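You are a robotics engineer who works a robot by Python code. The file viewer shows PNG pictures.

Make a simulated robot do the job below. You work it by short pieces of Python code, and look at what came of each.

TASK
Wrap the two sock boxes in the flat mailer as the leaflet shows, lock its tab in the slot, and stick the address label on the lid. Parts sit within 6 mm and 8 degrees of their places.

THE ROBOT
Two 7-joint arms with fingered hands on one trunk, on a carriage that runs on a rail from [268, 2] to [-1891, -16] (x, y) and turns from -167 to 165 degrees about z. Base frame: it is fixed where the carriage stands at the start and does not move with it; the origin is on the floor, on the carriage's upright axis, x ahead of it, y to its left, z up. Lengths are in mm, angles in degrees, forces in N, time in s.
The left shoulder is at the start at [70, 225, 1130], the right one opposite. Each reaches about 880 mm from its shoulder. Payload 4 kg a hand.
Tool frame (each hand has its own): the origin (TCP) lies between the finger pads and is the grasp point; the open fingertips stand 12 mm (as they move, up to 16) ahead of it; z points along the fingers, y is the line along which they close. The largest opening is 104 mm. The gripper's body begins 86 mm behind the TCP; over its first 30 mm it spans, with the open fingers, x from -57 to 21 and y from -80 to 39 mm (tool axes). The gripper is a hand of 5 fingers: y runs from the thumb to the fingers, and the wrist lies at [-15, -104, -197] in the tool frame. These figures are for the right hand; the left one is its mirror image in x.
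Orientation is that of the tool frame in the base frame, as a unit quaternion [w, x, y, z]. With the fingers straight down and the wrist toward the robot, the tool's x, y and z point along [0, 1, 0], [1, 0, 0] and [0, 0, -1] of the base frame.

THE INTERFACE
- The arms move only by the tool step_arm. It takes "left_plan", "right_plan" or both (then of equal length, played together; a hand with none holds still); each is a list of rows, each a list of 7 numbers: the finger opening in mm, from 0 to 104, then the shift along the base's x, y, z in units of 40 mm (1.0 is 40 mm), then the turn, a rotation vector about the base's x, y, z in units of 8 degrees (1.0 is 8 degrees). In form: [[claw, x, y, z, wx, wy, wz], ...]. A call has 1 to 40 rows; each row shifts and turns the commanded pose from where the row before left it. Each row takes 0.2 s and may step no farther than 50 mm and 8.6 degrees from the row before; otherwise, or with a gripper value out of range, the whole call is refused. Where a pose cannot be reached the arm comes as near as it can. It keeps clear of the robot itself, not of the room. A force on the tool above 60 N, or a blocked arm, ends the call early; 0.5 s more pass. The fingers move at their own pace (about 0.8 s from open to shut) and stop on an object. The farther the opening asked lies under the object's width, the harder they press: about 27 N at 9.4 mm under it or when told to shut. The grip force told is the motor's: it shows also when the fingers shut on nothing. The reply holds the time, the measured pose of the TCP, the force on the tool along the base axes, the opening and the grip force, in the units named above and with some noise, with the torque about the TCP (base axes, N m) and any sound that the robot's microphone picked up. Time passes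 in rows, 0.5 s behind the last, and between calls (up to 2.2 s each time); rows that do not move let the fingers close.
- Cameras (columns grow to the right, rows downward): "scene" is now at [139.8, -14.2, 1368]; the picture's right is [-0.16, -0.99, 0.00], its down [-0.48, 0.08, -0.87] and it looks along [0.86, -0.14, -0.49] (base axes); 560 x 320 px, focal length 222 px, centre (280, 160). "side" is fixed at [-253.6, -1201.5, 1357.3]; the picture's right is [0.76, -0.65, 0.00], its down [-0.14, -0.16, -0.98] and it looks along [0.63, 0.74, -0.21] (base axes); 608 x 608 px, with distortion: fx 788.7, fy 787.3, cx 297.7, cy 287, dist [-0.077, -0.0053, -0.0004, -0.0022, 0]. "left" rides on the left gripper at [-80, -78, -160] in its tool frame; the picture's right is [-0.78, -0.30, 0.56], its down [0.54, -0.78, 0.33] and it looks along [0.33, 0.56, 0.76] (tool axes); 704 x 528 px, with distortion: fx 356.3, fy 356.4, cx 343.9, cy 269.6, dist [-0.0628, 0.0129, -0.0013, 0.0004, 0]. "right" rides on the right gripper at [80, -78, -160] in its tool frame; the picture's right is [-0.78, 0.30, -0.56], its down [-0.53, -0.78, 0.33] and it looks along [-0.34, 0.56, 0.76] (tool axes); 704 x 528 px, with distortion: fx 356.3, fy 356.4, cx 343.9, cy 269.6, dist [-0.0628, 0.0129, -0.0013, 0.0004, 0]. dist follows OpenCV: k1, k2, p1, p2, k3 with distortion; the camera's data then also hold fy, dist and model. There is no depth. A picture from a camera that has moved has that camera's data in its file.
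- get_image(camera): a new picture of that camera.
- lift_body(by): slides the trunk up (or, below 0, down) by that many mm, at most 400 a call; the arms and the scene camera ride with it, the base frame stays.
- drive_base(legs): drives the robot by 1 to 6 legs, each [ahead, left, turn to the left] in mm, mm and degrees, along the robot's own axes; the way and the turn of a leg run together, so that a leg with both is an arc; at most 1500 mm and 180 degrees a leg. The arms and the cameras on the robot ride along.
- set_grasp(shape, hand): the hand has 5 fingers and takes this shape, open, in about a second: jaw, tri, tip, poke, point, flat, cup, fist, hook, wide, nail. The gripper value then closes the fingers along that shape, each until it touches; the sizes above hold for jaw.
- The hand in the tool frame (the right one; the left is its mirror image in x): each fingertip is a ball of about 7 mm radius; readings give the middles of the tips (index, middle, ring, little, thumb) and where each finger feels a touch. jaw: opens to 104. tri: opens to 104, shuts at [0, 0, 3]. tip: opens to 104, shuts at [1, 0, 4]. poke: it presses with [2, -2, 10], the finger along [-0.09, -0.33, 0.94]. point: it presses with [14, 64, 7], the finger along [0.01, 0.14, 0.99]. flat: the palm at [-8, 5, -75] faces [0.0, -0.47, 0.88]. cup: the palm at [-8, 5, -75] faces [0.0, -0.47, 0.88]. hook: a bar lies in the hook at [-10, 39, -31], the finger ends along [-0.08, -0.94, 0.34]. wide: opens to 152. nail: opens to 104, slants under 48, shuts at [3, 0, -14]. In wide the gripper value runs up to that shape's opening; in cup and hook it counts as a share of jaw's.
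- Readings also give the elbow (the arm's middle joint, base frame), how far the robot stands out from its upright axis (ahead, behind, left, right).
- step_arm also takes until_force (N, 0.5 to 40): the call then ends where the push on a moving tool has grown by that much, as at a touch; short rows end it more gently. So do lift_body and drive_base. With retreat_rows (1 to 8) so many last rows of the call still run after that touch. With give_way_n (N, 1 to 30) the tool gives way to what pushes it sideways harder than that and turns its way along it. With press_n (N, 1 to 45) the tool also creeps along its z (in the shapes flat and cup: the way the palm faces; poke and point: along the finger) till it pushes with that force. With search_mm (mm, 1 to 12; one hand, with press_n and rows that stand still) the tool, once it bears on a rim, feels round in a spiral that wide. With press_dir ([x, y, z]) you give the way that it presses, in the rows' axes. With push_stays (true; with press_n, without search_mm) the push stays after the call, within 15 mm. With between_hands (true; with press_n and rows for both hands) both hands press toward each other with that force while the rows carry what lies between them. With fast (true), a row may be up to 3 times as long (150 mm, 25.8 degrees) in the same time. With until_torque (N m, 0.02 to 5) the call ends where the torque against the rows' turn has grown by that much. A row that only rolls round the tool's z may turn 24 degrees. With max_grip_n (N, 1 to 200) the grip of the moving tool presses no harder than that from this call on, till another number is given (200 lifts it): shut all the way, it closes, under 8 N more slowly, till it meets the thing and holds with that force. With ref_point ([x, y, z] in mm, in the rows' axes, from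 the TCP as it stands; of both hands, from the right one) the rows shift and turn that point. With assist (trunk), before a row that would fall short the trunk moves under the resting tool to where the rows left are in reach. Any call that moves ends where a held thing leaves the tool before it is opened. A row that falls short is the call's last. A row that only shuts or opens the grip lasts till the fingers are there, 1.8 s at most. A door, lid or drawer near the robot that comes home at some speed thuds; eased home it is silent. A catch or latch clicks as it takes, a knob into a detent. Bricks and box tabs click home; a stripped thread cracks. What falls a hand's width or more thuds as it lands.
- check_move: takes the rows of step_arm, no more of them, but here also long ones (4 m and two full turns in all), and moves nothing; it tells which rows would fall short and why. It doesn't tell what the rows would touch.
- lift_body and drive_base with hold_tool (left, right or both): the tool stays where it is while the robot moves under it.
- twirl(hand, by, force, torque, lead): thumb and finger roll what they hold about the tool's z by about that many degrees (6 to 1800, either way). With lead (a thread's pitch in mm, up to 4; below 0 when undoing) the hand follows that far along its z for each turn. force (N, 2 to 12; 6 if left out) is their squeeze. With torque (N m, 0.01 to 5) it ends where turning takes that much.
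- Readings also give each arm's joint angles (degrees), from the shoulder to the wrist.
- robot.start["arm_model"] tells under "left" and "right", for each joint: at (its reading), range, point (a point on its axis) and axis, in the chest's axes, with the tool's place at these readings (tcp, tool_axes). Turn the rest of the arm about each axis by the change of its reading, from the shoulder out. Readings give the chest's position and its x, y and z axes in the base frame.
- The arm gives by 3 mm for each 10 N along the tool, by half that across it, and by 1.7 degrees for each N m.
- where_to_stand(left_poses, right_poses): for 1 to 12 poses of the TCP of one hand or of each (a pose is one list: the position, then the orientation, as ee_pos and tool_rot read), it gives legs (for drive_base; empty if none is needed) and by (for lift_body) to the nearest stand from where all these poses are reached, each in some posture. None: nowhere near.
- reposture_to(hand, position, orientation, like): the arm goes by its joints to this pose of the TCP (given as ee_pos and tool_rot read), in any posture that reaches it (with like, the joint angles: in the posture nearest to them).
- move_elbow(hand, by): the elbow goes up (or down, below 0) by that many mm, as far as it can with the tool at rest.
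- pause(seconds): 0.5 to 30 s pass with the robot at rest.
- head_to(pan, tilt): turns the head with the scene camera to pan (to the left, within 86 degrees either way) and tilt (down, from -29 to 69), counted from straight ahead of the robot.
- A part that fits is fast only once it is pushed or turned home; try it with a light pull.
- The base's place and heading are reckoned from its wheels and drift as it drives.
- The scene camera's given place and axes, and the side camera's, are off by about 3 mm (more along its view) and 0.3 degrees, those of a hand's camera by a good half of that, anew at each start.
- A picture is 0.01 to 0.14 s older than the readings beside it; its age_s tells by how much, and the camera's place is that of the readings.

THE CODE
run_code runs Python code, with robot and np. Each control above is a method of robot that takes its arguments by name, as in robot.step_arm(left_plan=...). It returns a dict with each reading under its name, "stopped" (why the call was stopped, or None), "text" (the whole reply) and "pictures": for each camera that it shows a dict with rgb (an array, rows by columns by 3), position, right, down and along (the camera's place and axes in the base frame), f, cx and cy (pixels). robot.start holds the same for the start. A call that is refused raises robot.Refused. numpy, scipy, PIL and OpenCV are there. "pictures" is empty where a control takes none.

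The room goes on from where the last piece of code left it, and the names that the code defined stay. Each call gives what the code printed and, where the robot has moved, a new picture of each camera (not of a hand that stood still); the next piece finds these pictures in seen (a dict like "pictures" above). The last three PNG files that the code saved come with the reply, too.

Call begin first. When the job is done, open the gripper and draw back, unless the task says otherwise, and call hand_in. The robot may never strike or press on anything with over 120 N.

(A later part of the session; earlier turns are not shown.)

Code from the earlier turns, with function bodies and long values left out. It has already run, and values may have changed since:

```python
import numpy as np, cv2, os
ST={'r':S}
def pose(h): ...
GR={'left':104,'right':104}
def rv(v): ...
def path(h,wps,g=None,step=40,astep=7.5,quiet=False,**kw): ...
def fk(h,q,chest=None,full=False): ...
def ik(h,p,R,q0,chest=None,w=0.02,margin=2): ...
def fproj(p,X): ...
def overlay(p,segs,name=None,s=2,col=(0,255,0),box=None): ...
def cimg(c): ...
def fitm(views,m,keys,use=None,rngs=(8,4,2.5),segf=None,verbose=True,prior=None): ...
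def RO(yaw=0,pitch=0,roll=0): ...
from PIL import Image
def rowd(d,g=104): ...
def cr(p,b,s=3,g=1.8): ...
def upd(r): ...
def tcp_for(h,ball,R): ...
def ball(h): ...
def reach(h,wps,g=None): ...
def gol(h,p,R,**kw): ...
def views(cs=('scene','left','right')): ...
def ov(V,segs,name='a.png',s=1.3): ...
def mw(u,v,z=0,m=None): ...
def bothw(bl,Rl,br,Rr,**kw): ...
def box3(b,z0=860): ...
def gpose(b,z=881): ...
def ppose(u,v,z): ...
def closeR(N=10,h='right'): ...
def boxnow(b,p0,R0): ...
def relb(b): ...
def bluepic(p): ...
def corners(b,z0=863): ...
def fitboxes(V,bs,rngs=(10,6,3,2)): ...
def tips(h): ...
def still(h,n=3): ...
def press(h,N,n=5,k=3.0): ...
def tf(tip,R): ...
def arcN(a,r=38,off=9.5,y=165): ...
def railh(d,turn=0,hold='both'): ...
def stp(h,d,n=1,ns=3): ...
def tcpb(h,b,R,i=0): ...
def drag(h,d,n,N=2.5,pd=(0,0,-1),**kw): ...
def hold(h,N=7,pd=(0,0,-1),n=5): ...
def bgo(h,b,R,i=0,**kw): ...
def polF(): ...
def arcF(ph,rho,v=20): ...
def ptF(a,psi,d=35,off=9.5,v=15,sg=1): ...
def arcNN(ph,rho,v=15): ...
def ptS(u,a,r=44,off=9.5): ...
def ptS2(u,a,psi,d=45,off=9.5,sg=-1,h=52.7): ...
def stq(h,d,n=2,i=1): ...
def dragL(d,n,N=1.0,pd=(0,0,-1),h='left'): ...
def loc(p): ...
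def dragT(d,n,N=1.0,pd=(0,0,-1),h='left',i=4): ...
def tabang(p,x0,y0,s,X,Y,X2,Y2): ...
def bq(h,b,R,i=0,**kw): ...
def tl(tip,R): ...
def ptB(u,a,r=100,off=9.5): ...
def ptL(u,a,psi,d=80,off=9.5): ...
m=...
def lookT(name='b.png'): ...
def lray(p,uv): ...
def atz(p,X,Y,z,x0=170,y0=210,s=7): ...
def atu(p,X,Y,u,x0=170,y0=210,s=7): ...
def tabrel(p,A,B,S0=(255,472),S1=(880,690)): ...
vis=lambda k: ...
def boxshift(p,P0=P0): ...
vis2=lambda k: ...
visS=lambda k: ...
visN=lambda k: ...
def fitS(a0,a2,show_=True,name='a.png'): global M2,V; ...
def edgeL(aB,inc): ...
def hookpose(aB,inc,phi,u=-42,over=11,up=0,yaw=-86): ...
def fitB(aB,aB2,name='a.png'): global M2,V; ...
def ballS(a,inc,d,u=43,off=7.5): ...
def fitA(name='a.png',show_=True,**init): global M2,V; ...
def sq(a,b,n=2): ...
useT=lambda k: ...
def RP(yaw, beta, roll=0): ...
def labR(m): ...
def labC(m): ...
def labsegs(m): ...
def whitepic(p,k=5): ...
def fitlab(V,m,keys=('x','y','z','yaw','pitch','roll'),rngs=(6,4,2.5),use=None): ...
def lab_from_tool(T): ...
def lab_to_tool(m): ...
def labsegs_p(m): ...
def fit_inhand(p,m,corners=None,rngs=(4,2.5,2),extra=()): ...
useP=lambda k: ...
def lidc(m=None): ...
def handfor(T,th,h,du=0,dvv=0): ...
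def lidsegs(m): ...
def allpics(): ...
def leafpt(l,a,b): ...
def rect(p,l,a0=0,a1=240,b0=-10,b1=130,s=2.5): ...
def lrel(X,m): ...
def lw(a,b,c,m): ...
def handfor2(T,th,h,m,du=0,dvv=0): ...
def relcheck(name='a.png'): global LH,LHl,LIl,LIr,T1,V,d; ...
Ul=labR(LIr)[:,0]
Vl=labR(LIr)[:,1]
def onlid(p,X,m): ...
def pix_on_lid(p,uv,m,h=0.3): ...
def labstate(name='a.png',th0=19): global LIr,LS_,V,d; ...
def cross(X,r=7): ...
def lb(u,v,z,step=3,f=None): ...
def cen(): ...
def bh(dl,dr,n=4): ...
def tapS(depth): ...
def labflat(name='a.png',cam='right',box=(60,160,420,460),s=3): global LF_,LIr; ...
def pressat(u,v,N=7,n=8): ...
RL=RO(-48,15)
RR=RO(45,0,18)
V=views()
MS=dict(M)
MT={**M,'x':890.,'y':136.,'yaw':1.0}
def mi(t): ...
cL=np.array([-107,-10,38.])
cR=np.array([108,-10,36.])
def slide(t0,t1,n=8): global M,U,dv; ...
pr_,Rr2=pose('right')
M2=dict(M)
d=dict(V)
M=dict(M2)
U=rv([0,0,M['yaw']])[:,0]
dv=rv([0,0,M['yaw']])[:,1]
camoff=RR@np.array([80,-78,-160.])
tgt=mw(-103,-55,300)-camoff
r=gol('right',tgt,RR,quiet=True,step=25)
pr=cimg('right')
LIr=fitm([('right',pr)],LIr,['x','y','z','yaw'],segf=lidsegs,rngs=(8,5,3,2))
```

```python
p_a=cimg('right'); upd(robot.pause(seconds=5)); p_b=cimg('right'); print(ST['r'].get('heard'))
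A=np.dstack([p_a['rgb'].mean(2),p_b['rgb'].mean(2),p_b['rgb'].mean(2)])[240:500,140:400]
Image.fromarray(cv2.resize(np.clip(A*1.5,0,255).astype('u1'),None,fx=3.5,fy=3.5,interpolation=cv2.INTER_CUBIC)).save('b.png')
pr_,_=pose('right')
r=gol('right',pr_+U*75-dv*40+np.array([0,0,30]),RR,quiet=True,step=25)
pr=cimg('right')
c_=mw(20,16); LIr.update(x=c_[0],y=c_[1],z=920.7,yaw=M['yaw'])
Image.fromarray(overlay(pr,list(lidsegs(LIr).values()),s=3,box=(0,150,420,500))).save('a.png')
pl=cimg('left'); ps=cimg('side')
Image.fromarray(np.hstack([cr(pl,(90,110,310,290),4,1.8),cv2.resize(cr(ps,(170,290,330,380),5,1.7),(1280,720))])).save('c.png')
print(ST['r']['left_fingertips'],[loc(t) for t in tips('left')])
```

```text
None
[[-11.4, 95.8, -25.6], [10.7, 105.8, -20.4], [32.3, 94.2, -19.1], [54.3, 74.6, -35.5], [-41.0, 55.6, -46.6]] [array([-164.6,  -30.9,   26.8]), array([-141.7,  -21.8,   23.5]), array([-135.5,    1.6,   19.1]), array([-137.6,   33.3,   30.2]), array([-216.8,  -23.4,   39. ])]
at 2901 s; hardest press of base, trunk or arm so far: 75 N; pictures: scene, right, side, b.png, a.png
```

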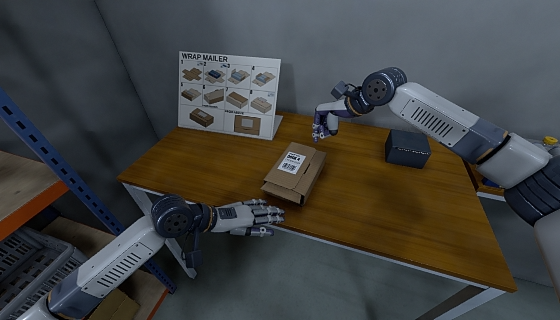

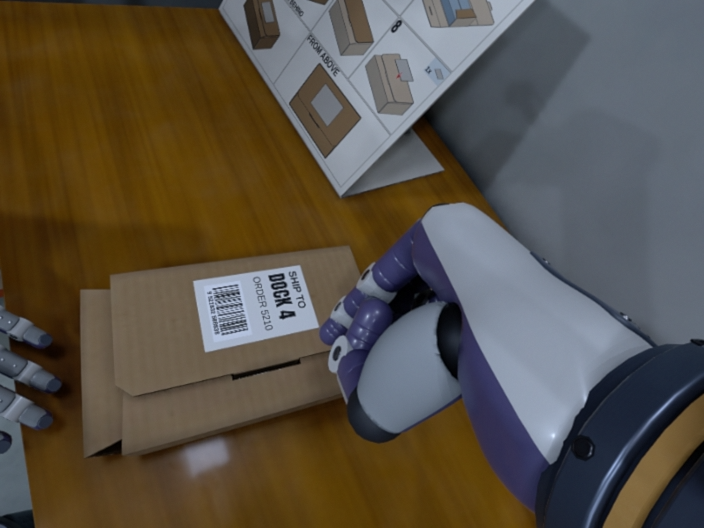

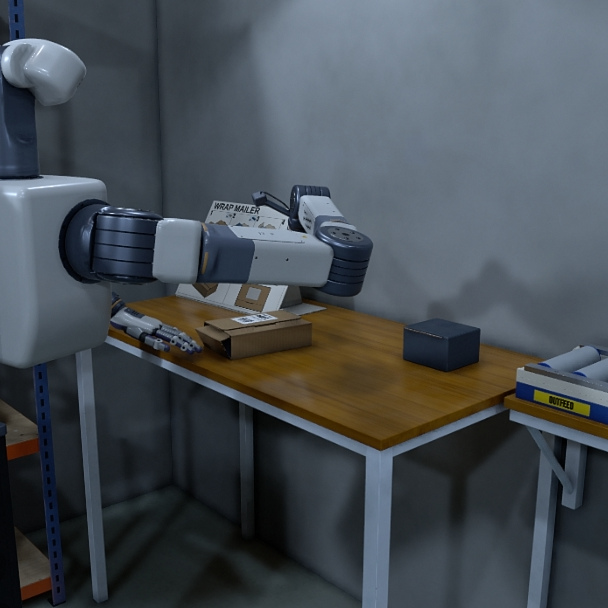

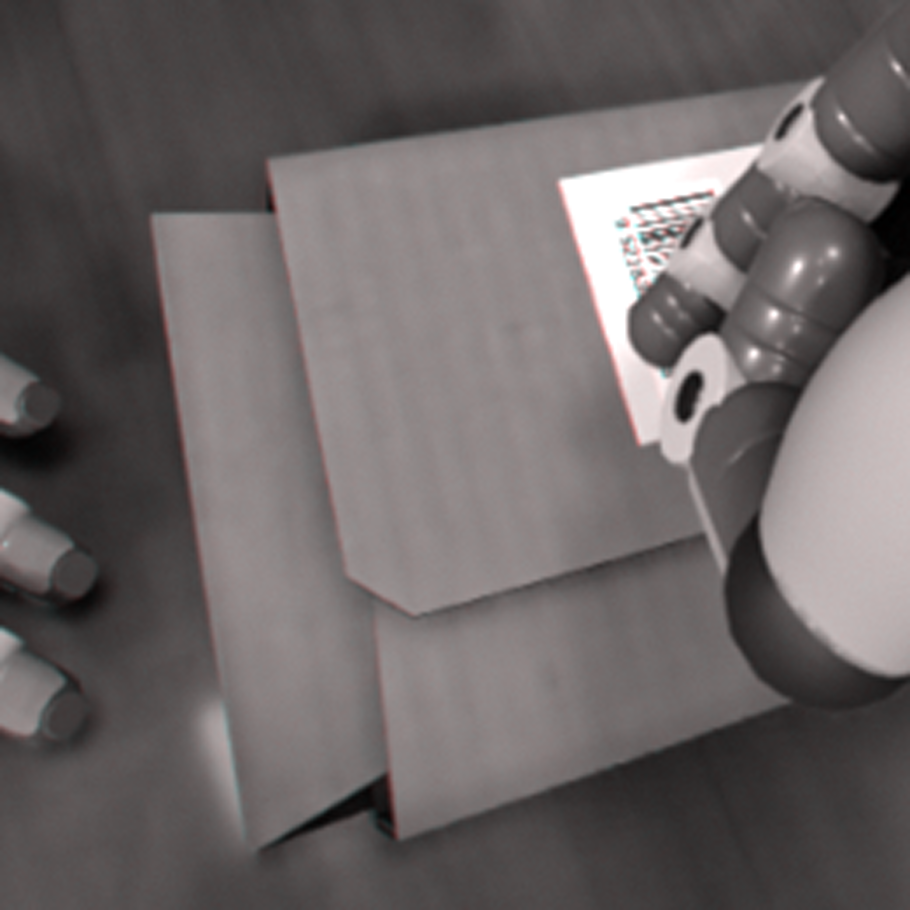

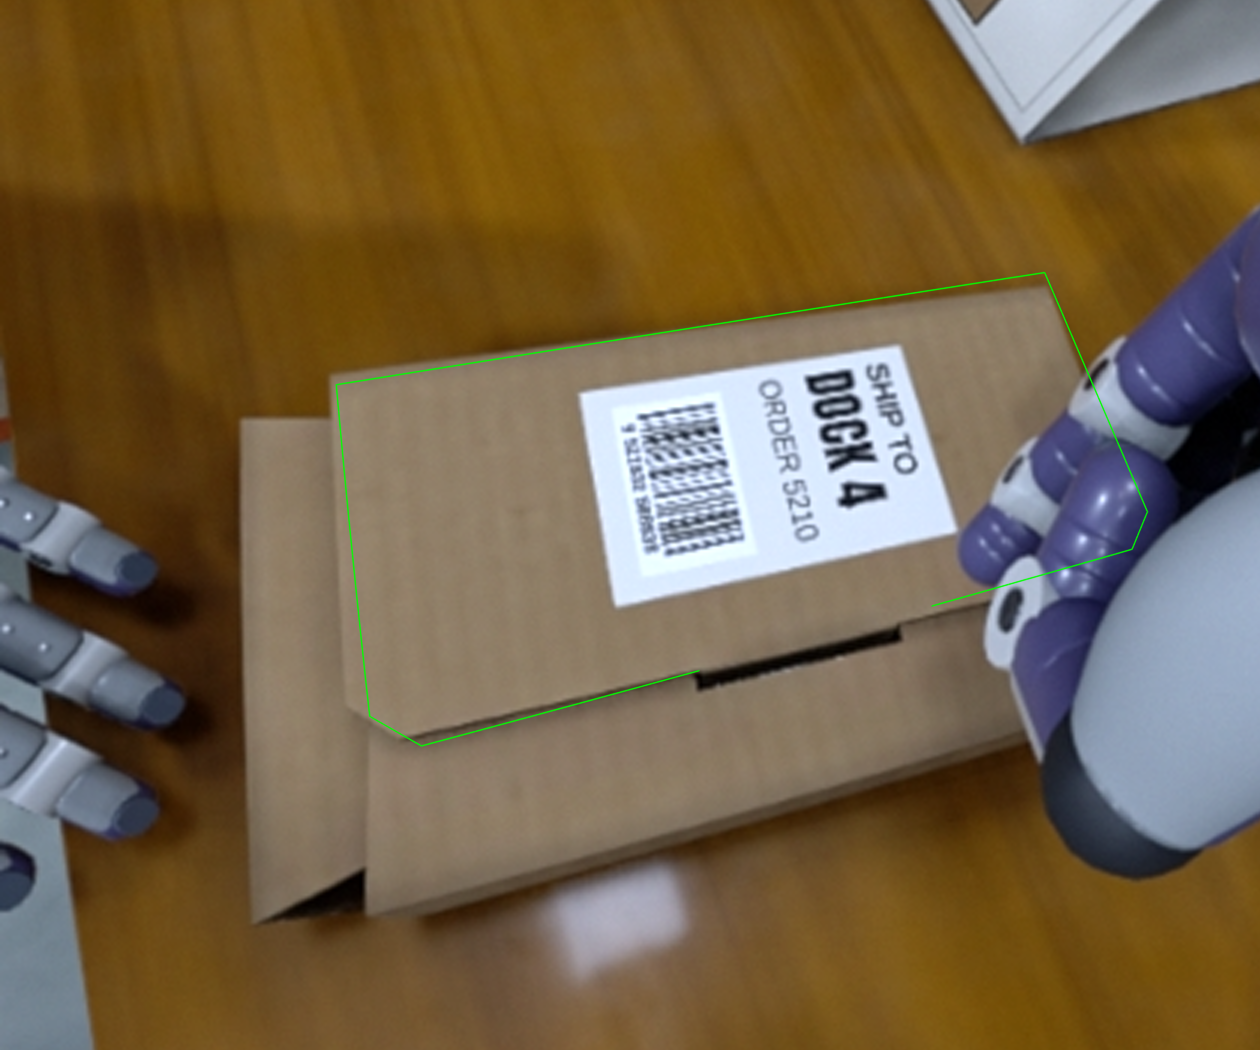

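```python
def parcel(p=None,cam='right',guess=None,name=None,box=(0,150,420,500)):
    """parcel pose from the label (fixed on the lid at 3.0,2.2,0.4)"""
    global LB_,LIr,M,M2,U,dv,Ul,Vl
    p=p or cimg(cam)
    if guess: LB_={**LB_,**guess}
    def sg(m):
        R=rv([0,0,m['yaw']])@rv([m['roll'],0,0]); C=np.array([m['x'],m['y'],m['z']]); P=lambda a,b:C+R@np.array([a*45,b*30,0])
        return {0:(P(1,1),P(1,-1)),1:(P(1,-1),P(-1,-1)),2:(P(-1,-1),P(-1,1)),3:(P(-1,1),P(1,1))}
    LB_=fitm([(cam[0]+'_',whitepic(p,3 if cam=='scene' else 5))],LB_,['x','y','yaw'],segf=sg,rngs=(12,8,5,3,2),verbose=False)
    yaw=LB_['yaw']-0.4; R=rv([0,0,yaw]); C=np.array([LB_['x'],LB_['y'],920.7])-R@np.array([3.0,2.2,0])
    LIr.update(x=C[0],y=C[1],z=C[2],yaw=yaw); c=C-R@np.array([0,16,0])
    M={**M,'x':c[0],'y':c[1],'yaw':yaw}; M2={**M2,'x':c[0],'y':c[1],'yaw':yaw}; U=Ul=R[:,0]; dv=Vl=R[:,1]
    print('parcel',c[:2].round(1),round(yaw,1))
    if name: Image.fromarray(overlay(p,list(lidsegs(LIr).values())+list(sg(LB_).values()),s=3,box=box)).save(name)
    return p
c_=mw(21,18); LB_=dict(x=c_[0],y=c_[1],z=921.0,yaw=-8,roll=-1.0)
p=parcel(name='a.png')
for yw,pt,ro in [(-65,25,30),(-60,25,35),(-70,20,35),(-55,20,35)]:
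    R_=RO(yw,pt,ro); b_=mw(-135,0,32); tp=b_-R_@np.array([-2.6,-0.7,2.6])
    q,e,a=ik('left',tp,R_,ST['r']['left_joint angles']); J=fk('left',q,None,True)[2]
    Lc=lambda v:loc(tp+R_@np.array(v,float)).round(0)
    print((yw,pt,ro),q.round(0),round(e,1),'dir',(rv([0,0,-M['yaw']])@R_@np.array([.09,-.33,.94])).round(2),'cam',Lc([-80,-78,-160]),'wrist',Lc([15,-104,-197]),'thumb',Lc([-6,-3,-41]),Lc([-23,-55,-60]),'elbow',J[3].round(0))
```

```text
parcel [783.  156.1] -8.0
(-65, 25, 30) [ 25.  34. -35. 112.  71. -48. -61.] 0.0 dir [ 0.53  0.23 -0.81] cam [-315.   49.   93.] wrist [-277.  120.  160.] thumb [-165.    5.   64.] [-205.   45.   51.] elbow [249. 448. 927.]
(-60, 25, 35) [ 23.  36. -38. 117.  59. -42. -53.] 0.0 dir [ 0.57  0.32 -0.76] cam [-322.   30.   82.] wrist [-295.  101.  154.] thumb [-167.    1.   62.] [-210.   37.   48.] elbow [238. 454. 929.]
(-70, 20, 35) [ 27.  35. -38. 114.  68. -49. -63.] 0.0 dir [ 0.57  0.29 -0.76] cam [-315.   49.   91.] wrist [-277.  112.  167.] thumb [-166.    3.   63.] [-204.   45.   53.] elbow [255. 454. 934.]
(-55, 20, 35) [ 23.  33. -39. 120.  41. -49. -37.] 0.0 dir [ 0.48  0.43 -0.76] cam [-322.    1.   91.] wrist [-301.   71.  167.] thumb [-166.   -5.   63.] [-214.   26.   53.] elbow [244. 437. 917.]
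at 2901 s; hardest press of base, trunk or arm so far: 75 N; pictures: a.png
```

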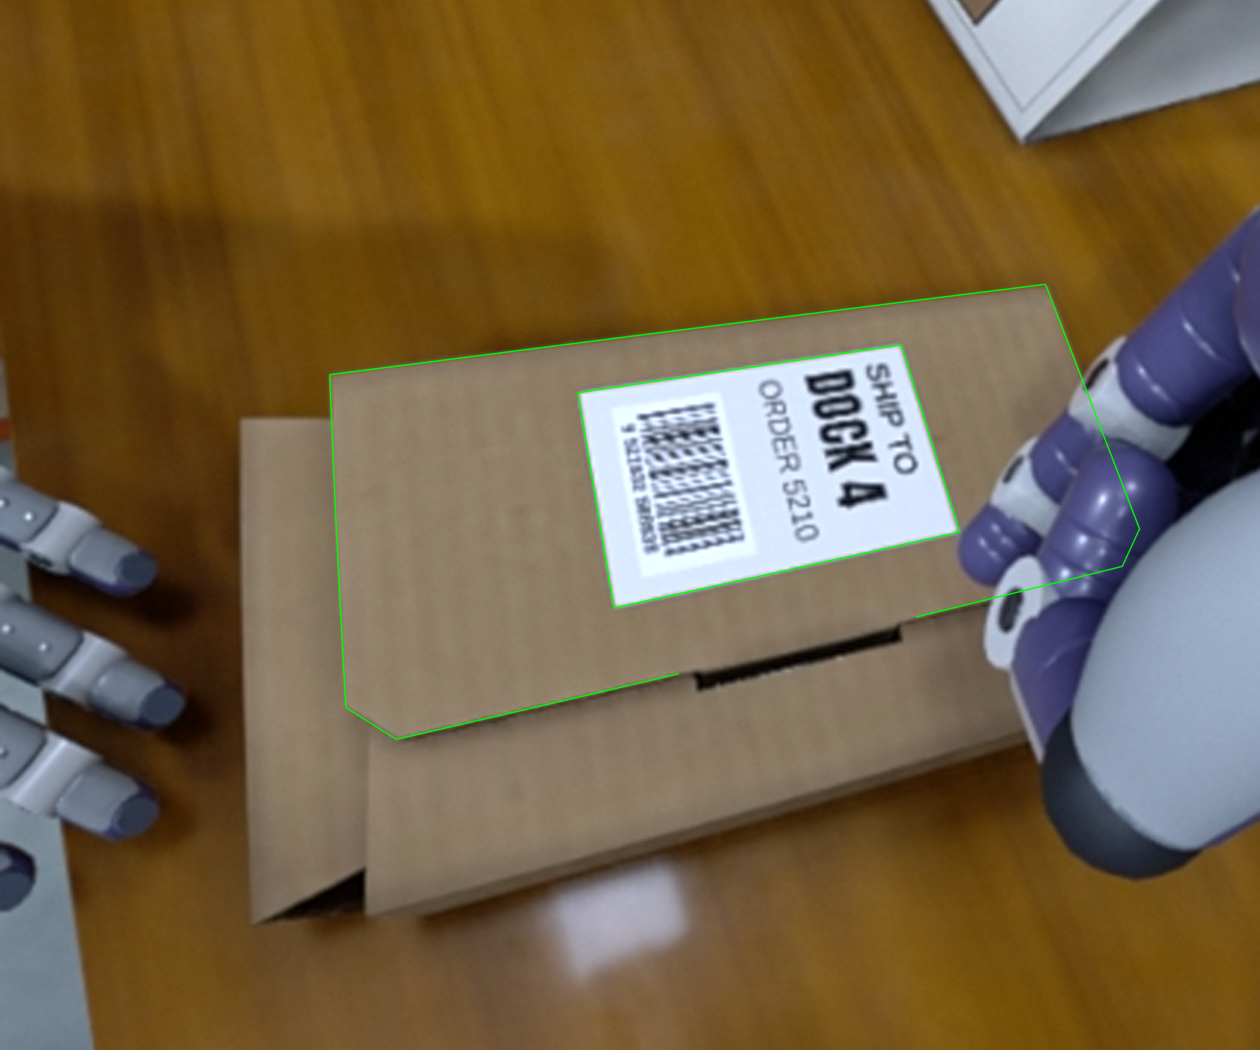

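```python
pl_,Rl_=pose('left')
gol('left',pl_-U*25+np.array([0,0,70]),Rl_,quiet=True,step=25)
upd(robot.set_grasp(shape='poke',hand='left')); GR['left']=104
RL=RO(-65,25,30)
w=[(tcpb('left',mw(-165,0,100),RL,0),RL),(tcpb('left',mw(-150,-5,33),RL,0),RL)]
if reach('left',w): path('left',w,step=20,astep=5,quiet=True)
print([loc(t) for t in tips('left')],ST['r']['left_joint angles'],ST['r']['left_elbow'])
pr=cimg('right'); Image.fromarray(cr(pr,(0,200,400,528),3,1.3)).save('a.png')
wr=[(tcp_for('right',mw(132,-5,110),RR),RR)]
if reach('right',wr): path('right',wr,step=25,astep=5,quiet=True)
bq('right',mw(120,-5,30),RR,step=15)
print(ST['r']['right_joint angles'])
pl=cimg('left'); Image.fromarray(cr(pl,(200,130,600,430),3,1.8)).save('b.png')
```

```text
[array([-151.6,   -3.9,   33.2]), array([-176.2,   10.5,   76.7]), array([-170.9,   22.8,   89. ]), array([-166.4,   29.9,   99.1]), array([-183.1,    2.5,   64.2])] [23.4, 36.5, -35.0, 116.2, 70.2, -47.8, -58.4] [236.4, 458.7, 926.2]
   None [-0.05  0.05 -0.08] [122.   -6.9  30. ] [[8.5, -8.9, 1.3], None, None, None, None]
[74.0, 14.0, -70.0, 37.1, 92.6, -53.1, -11.1]
at 2909 s; hardest press of base, trunk or arm so far: 75 N; pictures: scene, right, left, side, a.png, b.png
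```

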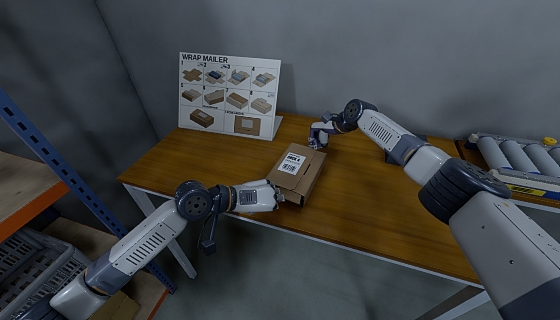

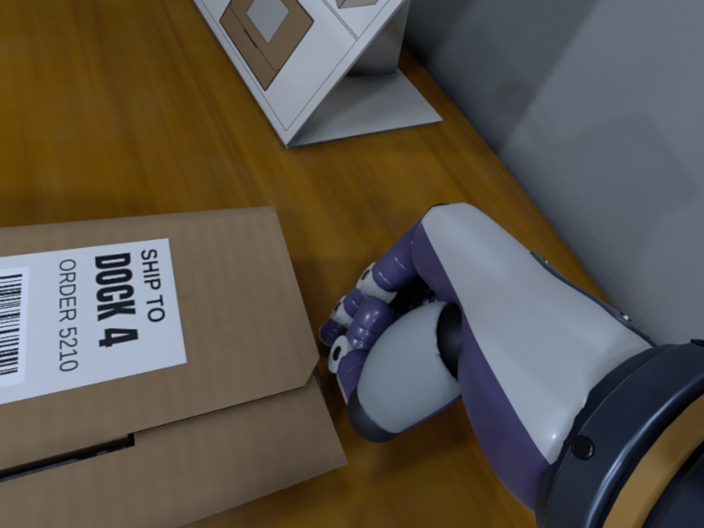

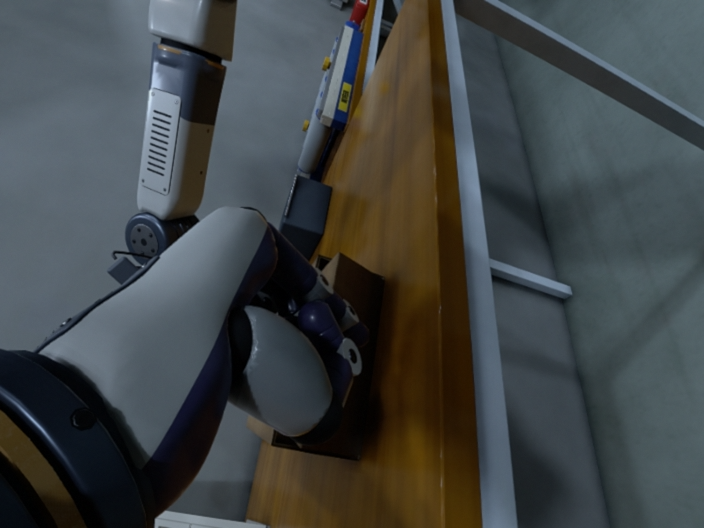

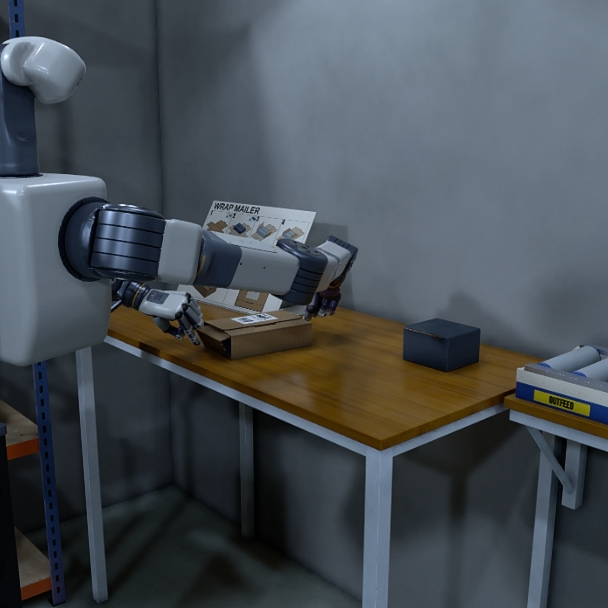

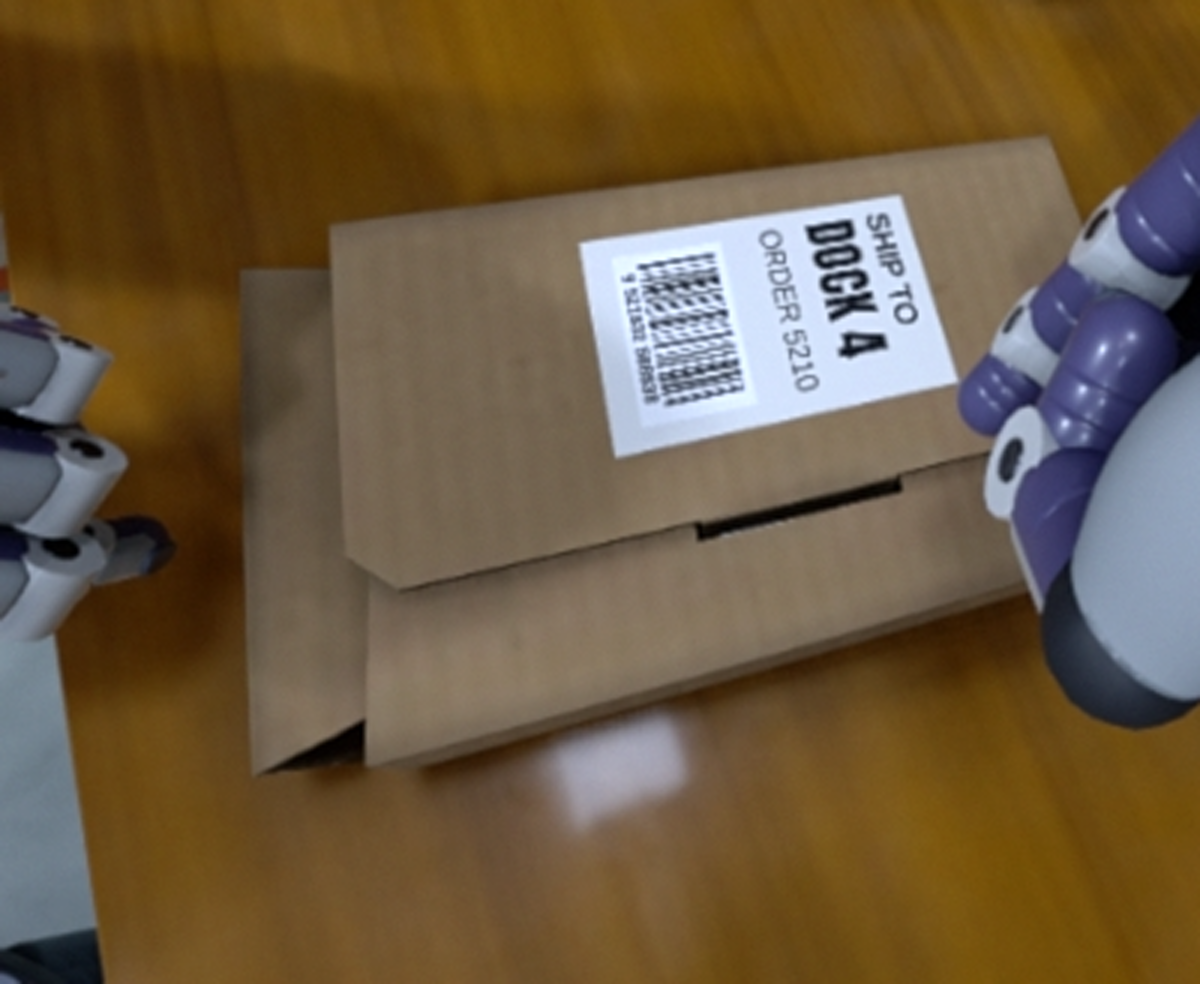

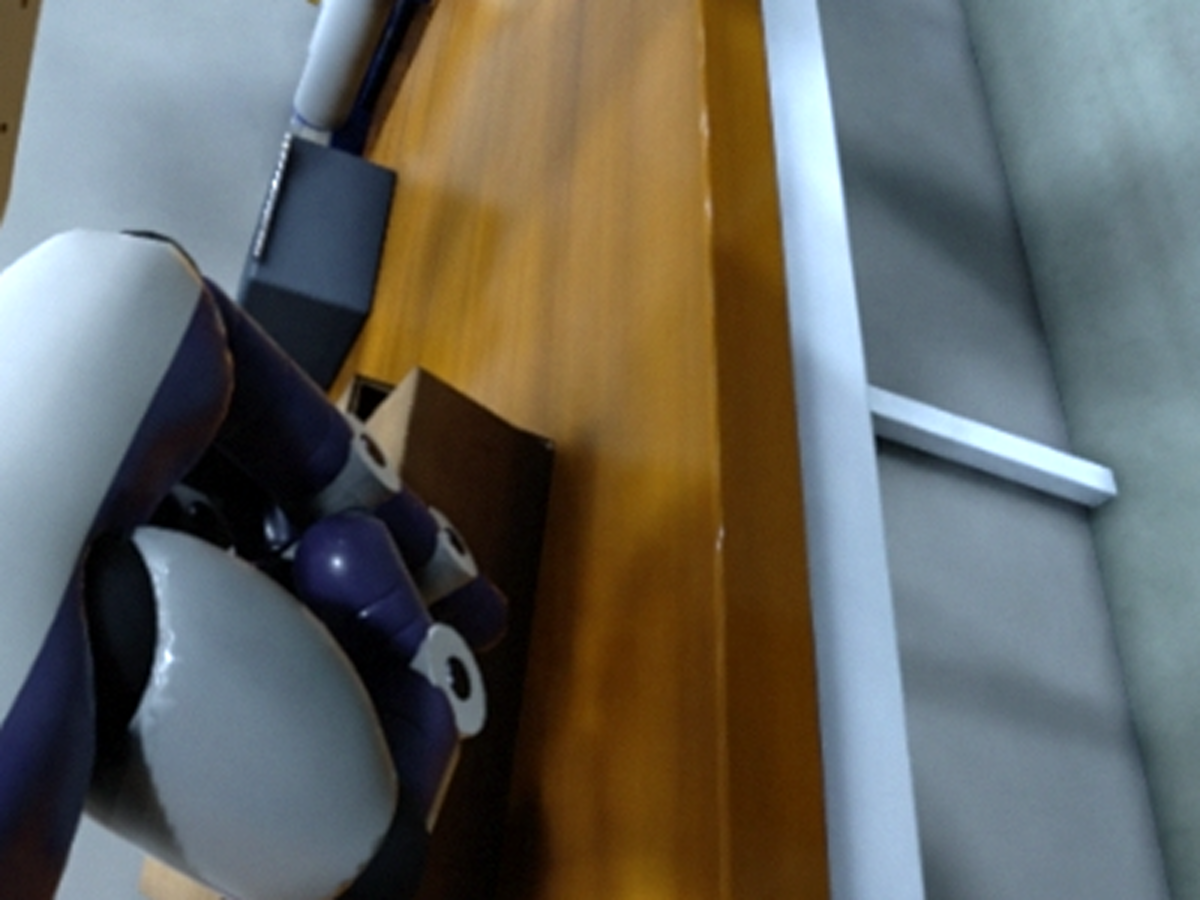

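```python
def sq2(a,b,n=2,m=4,zl=0):
    r=upd(robot.step_arm(left_plan=[rowd((U*a+np.array([0,0,zl]))/n,104)]*n+[rowd((0,0,0),104)]*m,right_plan=[rowd(-U*b/n,104)]*n+[rowd((0,0,0),104)]*m))
    fl,fr=np.array(r['left_mean force']),np.array(r['right_mean force'])
    print('L',loc(ball('left')),round(-fl@U,2),round(fl[2],2),r['left_fingertips'][0],' R',loc(ball('right')),round(fr@U,2),r['stopped'],r.get('heard')); return -fl@U,fr@U
sq2(16,11,n=4)
ims=[]
for k in range(10):
    fl,fr=sq2(3,0,zl=0.5)
    if k%3==0: ims.append(cr(cimg('side'),(180,295,260,375),5,1.7))
    if fl>2.5: break
ims.append(cr(cimg('side'),(180,295,260,375),5,1.7))
Image.fromarray(np.hstack(ims)).save('a.png')
```

```text
L [-135.1   -4.6   33.6] 0.1 0.01 [-1.8, 1.0, 3.4]  R [110.5  -7.7  30.2] 0.68 None None
L [-132.5   -3.1   33.6] 0.04 -0.28 [-1.8, 1.0, 3.4]  R [110.2  -7.2  30.3] 0.39 None None
L [-127.8   -3.7   34.4] 0.02 -0.14 [-1.8, 1.0, 3.4]  R [110.4  -7.5  30.3] -0.02 None None
L [-127.4    0.    33.6] 0.31 0.04 [-2.3, -2.2, 2.1]  R [110.4  -7.4  30.3] -0.01 None None
L [-123.6    1.2   33.8] -0.04 0.1 [-2.3, -2.0, 2.8]  R [110.3  -7.4  30.4] 0.13 None None
L [-118.   -4.   36.] 0.88 -0.02 [-2.1, 1.8, 3.8]  R [110.7  -7.7  30.2] 0.71 None None
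L [-118.1   -2.8   36.2] 0.17 0.17 [-3.4, -0.5, 3.3]  R [110.5  -7.6  30.3] 0.42 None None
L [-113.4    0.2   35.3] 1.24 0.04 [-1.3, -1.1, 3.3]  R [110.3  -7.5  30.5] 0.72 None None
L [-109.4   -3.5   35.1] 1.44 -0.04 [-1.7, -0.5, 3.7]  R [111.   -7.9  30.4] 1.35 None None
L [-108.2   -2.8   36.3] 2.43 -0.11 [-2.4, 1.4, 3.7]  R [110.5  -7.6  30.5] 1.77 None None
L [-104.4   -2.1   37.9] 4.19 0.04 [-1.5, 0.0, 2.8]  R [111.7  -8.2  30.2] 3.64 None None
at 2926 s; hardest press of base, trunk or arm so far: 75 N; pictures: scene, right, left, side, a.png
```

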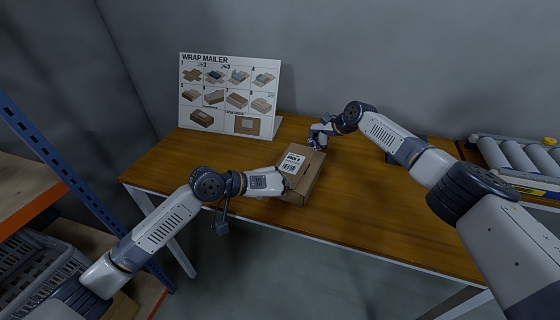

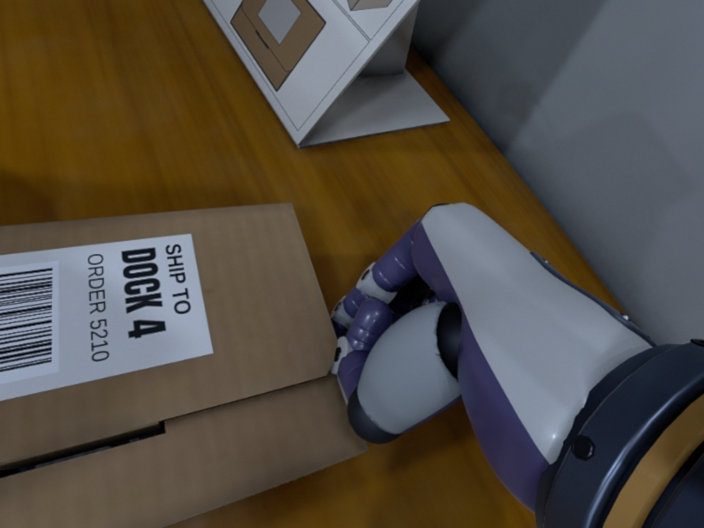

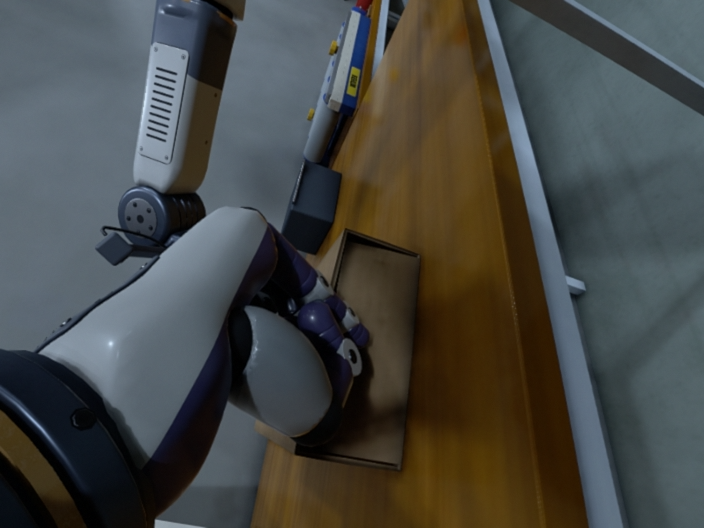

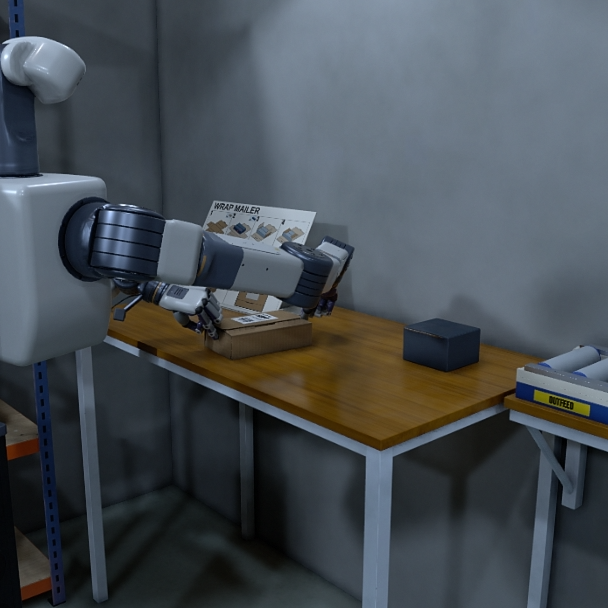

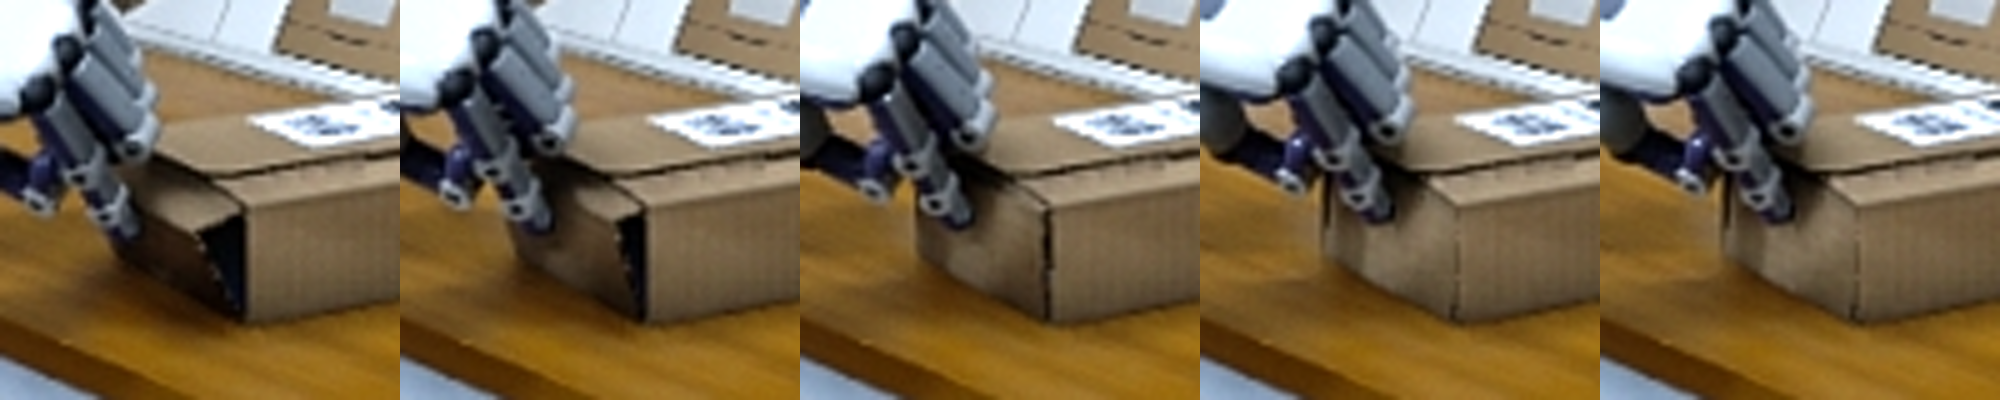

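```python
upd(robot.pause(seconds=4))
ims=[];ims2=[]
for k in range(10):
    fl,fr=sq2(-1.6,0)
    if k%2==1:
        ims.append(cr(cimg('side'),(190,295,260,375),5,1.7)); ims2.append(cv2.resize(cr(cimg('left'),(290,200,430,360),2.5,1.8),(350,400)))
Image.fromarray(np.vstack([np.hstack(ims),np.hstack(ims2)])).save('a.png')
```

```text
L [-105.2   -2.3   38. ] 3.26 1.0 [-1.7, 1.0, 3.2]  R [111.8  -7.7  32.3] 4.08 None None
L [-106.4   -2.3   38.6] 1.23 -0.21 [-1.7, 1.0, 3.2]  R [111.2  -7.6  32. ] 2.79 None None
L [-108.7   -2.8   38.1] 0.92 0.12 [-1.6, 2.1, 2.9]  R [111.6  -8.1  30.7] 2.38 None None
L [-110.9   -4.3   39.2] 1.32 -0.19 [-1.6, 2.1, 2.9]  R [111.6  -7.6  29.8] 1.44 None None
L [-110.8   -6.8   36.3] 0.64 -0.31 [-2.4, 3.2, 4.4]  R [111.6  -7.3  30. ] 1.77 None None
L [-112.7   -5.1   37.7] 0.77 -0.11 [-2.4, 3.2, 4.4]  R [111.6  -7.4  29.9] 1.61 None None
L [-115.4   -2.8   38.7] -0.14 -0.33 [-1.6, 1.7, 2.3]  R [111.4  -7.3  29.9] 0.79 None None
L [-116.5   -1.7   37.2] -0.4 -0.12 [-2.4, 0.6, 3.1]  R [111.4  -7.4  29.6] 0.5 None None
L [-118.2   -4.2   36.8] 0.1 0.02 [-2.4, 0.6, 3.1]  R [111.5  -7.4  29.7] -0.01 None None
L [-121.9   -3.4   36. ] 0.07 -0.17 [-2.4, 0.6, 3.1]  R [111.5  -7.4  29.7] 0.12 None None
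at 2944 s; hardest press of base, trunk or arm so far: 75 N; pictures: scene, left, side, a.png
```

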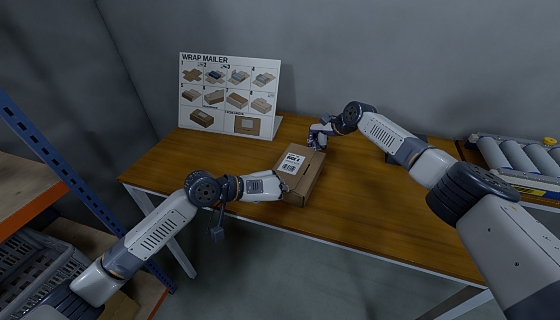

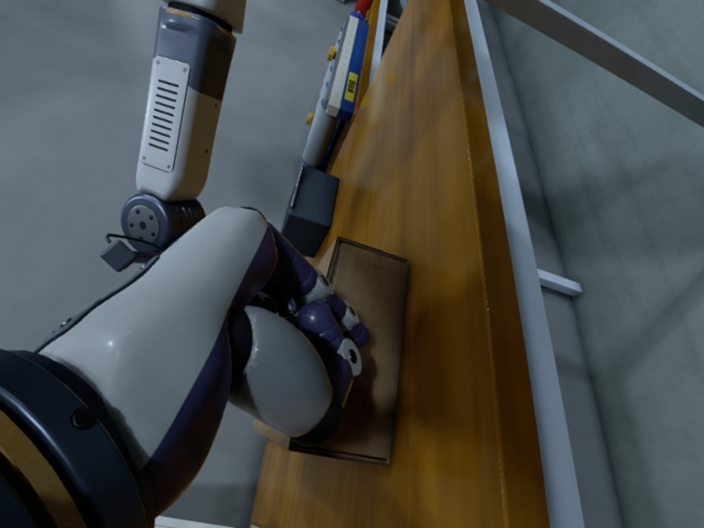

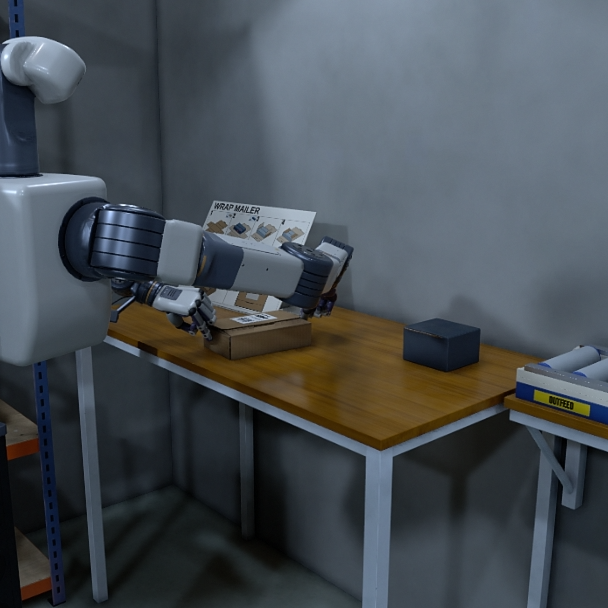

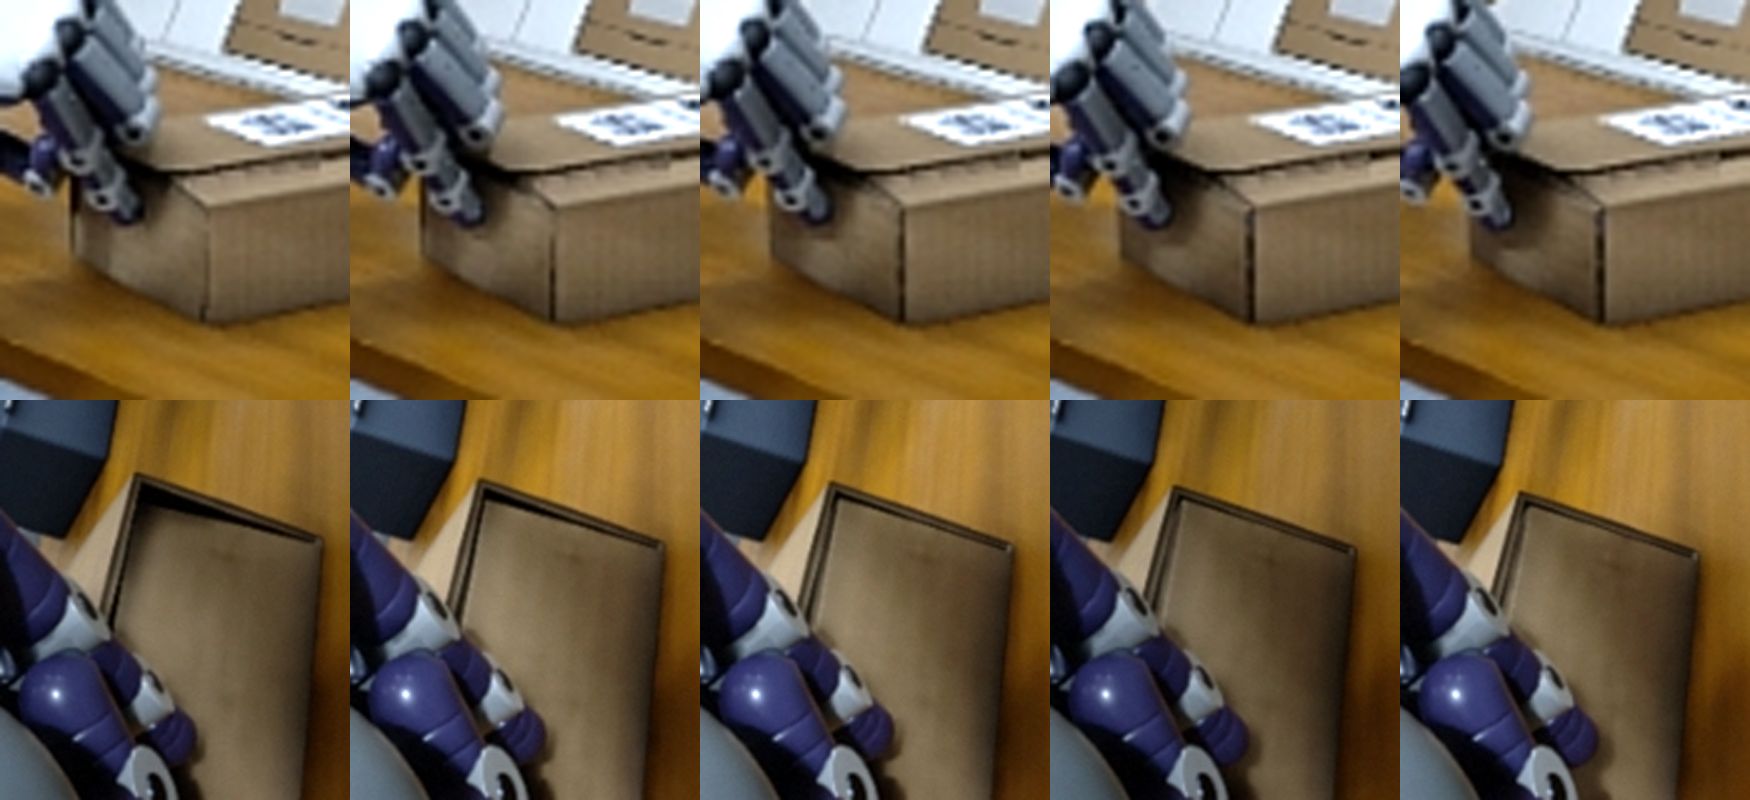

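```python
sq2(-14,-12,n=3,m=1)
pr_,_=pose('right')
w=[(pr_+np.array([0,0,90]),RR),(mw(-103,-62,300)-camoff,RR)]
if reach('right',w): path('right',w,step=25,quiet=True)
def wallview(name='a.png',show=True):
    p=cimg('right')
    m=fitm([('right',p)],dict(LIr),['x','y','yaw'],segf=lidsegs,rngs=(2.5,2,1.5),use=lambda k:k in('back','near','fn','cn'),verbose=False)
    return p,m
p,m=wallview()
print(lrel(p['position'],m))
# rectified view on the plane of the wall's top
def rectw(p,m,h=-8,u0=-135,u1=-80,v0=-95,v1=60,s=8):
    uu,vv=np.meshgrid(np.arange(u0,u1,1/s),np.arange(v1,v0,-1/s))
    X=np.array([m['x'],m['y'],m['z']])+np.stack([uu,vv,uu*0+h],-1)@labR({**m,'roll':0}).T
    px=fproj(p,X.reshape(-1,3)).reshape(uu.shape+(2,)).astype('f4')
    im=cv2.remap(p['rgb'],px[...,0],px[...,1],cv2.INTER_CUBIC); im=np.clip(im*1.6,0,255).astype('u1')
    for u in range(u0+5,u1,5): im[:12,int((u-u0)*s)]=(0,255,0); cv2.putText(im,str(u),(int((u-u0)*s)-16,26),0,0.38,(0,255,0),1)
    return im
Image.fromarray(np.hstack([rectw(p,m,-8),rectw(p,m,0),rectw(p,m,-58)])).save('a.png')
```

```text
Traceback (most recent call last):
  File "code416", line 1, in <module>
    sq2(-14,-12,n=3,m=1)
    ~~~^^^^^^^^^^^^^^^^^
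  File "code414", line 3, in sq2
    fl,fr=np.array(r['left_mean force']),np.array(r['right_mean force'])
                   ~^^^^^^^^^^^^^^^^^^^
KeyError: 'left_mean force'
at 2945 s; hardest press of base, trunk or arm so far: 75 N; pictures: scene, right, left, side
```

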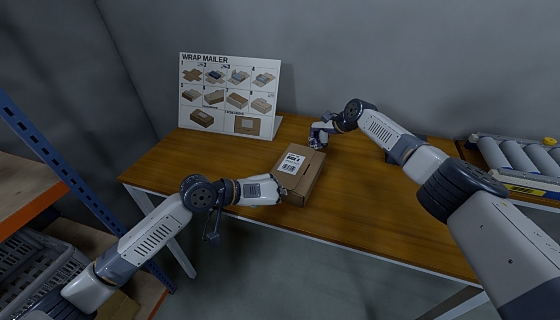

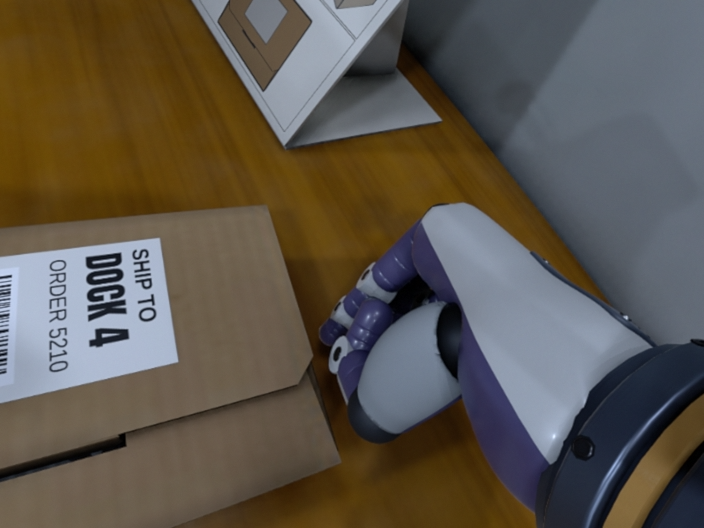

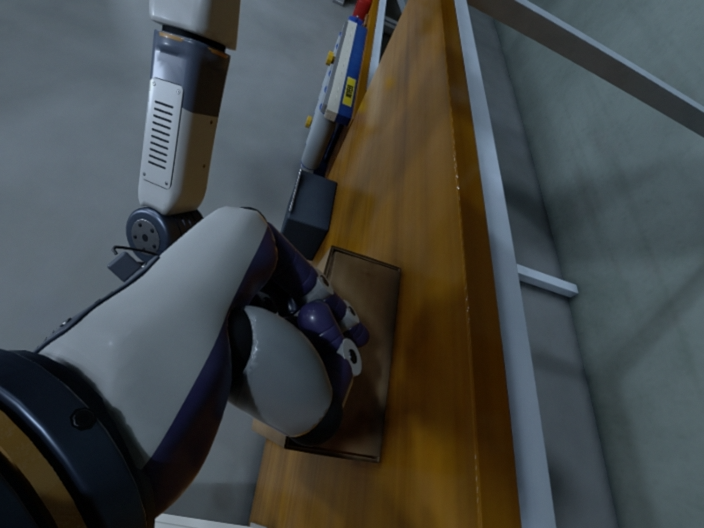

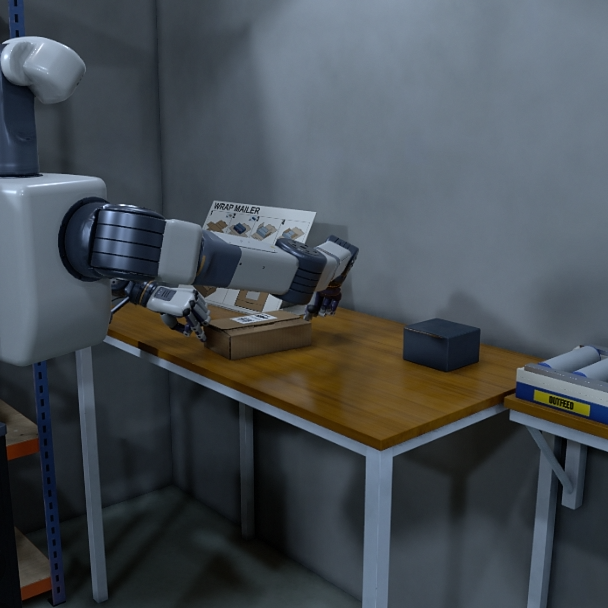

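```python
pr_,_=pose('right')
w=[(pr_+np.array([0,0,90]),RR),(mw(-103,-62,300)-camoff,RR)]
if reach('right',w): path('right',w,step=25,quiet=True)
def wallview():
    p=cimg('right')
    m=fitm([('right',p)],dict(LIr),['x','y','yaw'],segf=lidsegs,rngs=(2.5,2,1.5),use=lambda k:k in('back','near','fn','cn'),verbose=False)
    return p,m
p,m=wallview()
print(lrel(p['position'],m))
def rectw(p,m,h=-8,u0=-135,u1=-80,v0=-95,v1=60,s=8):
    uu,vv=np.meshgrid(np.arange(u0,u1,1/s),np.arange(v1,v0,-1/s))
    X=np.array([m['x'],m['y'],m['z']])+np.stack([uu,vv,uu*0+h],-1)@labR({**m,'roll':0}).T
    px=fproj(p,X.reshape(-1,3)).reshape(uu.shape+(2,)).astype('f4')
    im=cv2.remap(p['rgb'],px[...,0],px[...,1],cv2.INTER_CUBIC); im=np.clip(im*1.6,0,255).astype('u1')
    for u in range(u0+5,u1,5): im[:12,int((u-u0)*s)]=(0,255,0); cv2.putText(im,str(u),(int((u-u0)*s)-16,26),0,0.38,(0,255,0),1)
    return im
Image.fromarray(np.hstack([rectw(p,m,-8),rectw(p,m,0),rectw(p,m,-58)])).save('a.png')
```

```text
[-102.7  -79.   237.4]
at 2948 s; hardest press of base, trunk or arm so far: 75 N; pictures: scene, right, side, a.png
```

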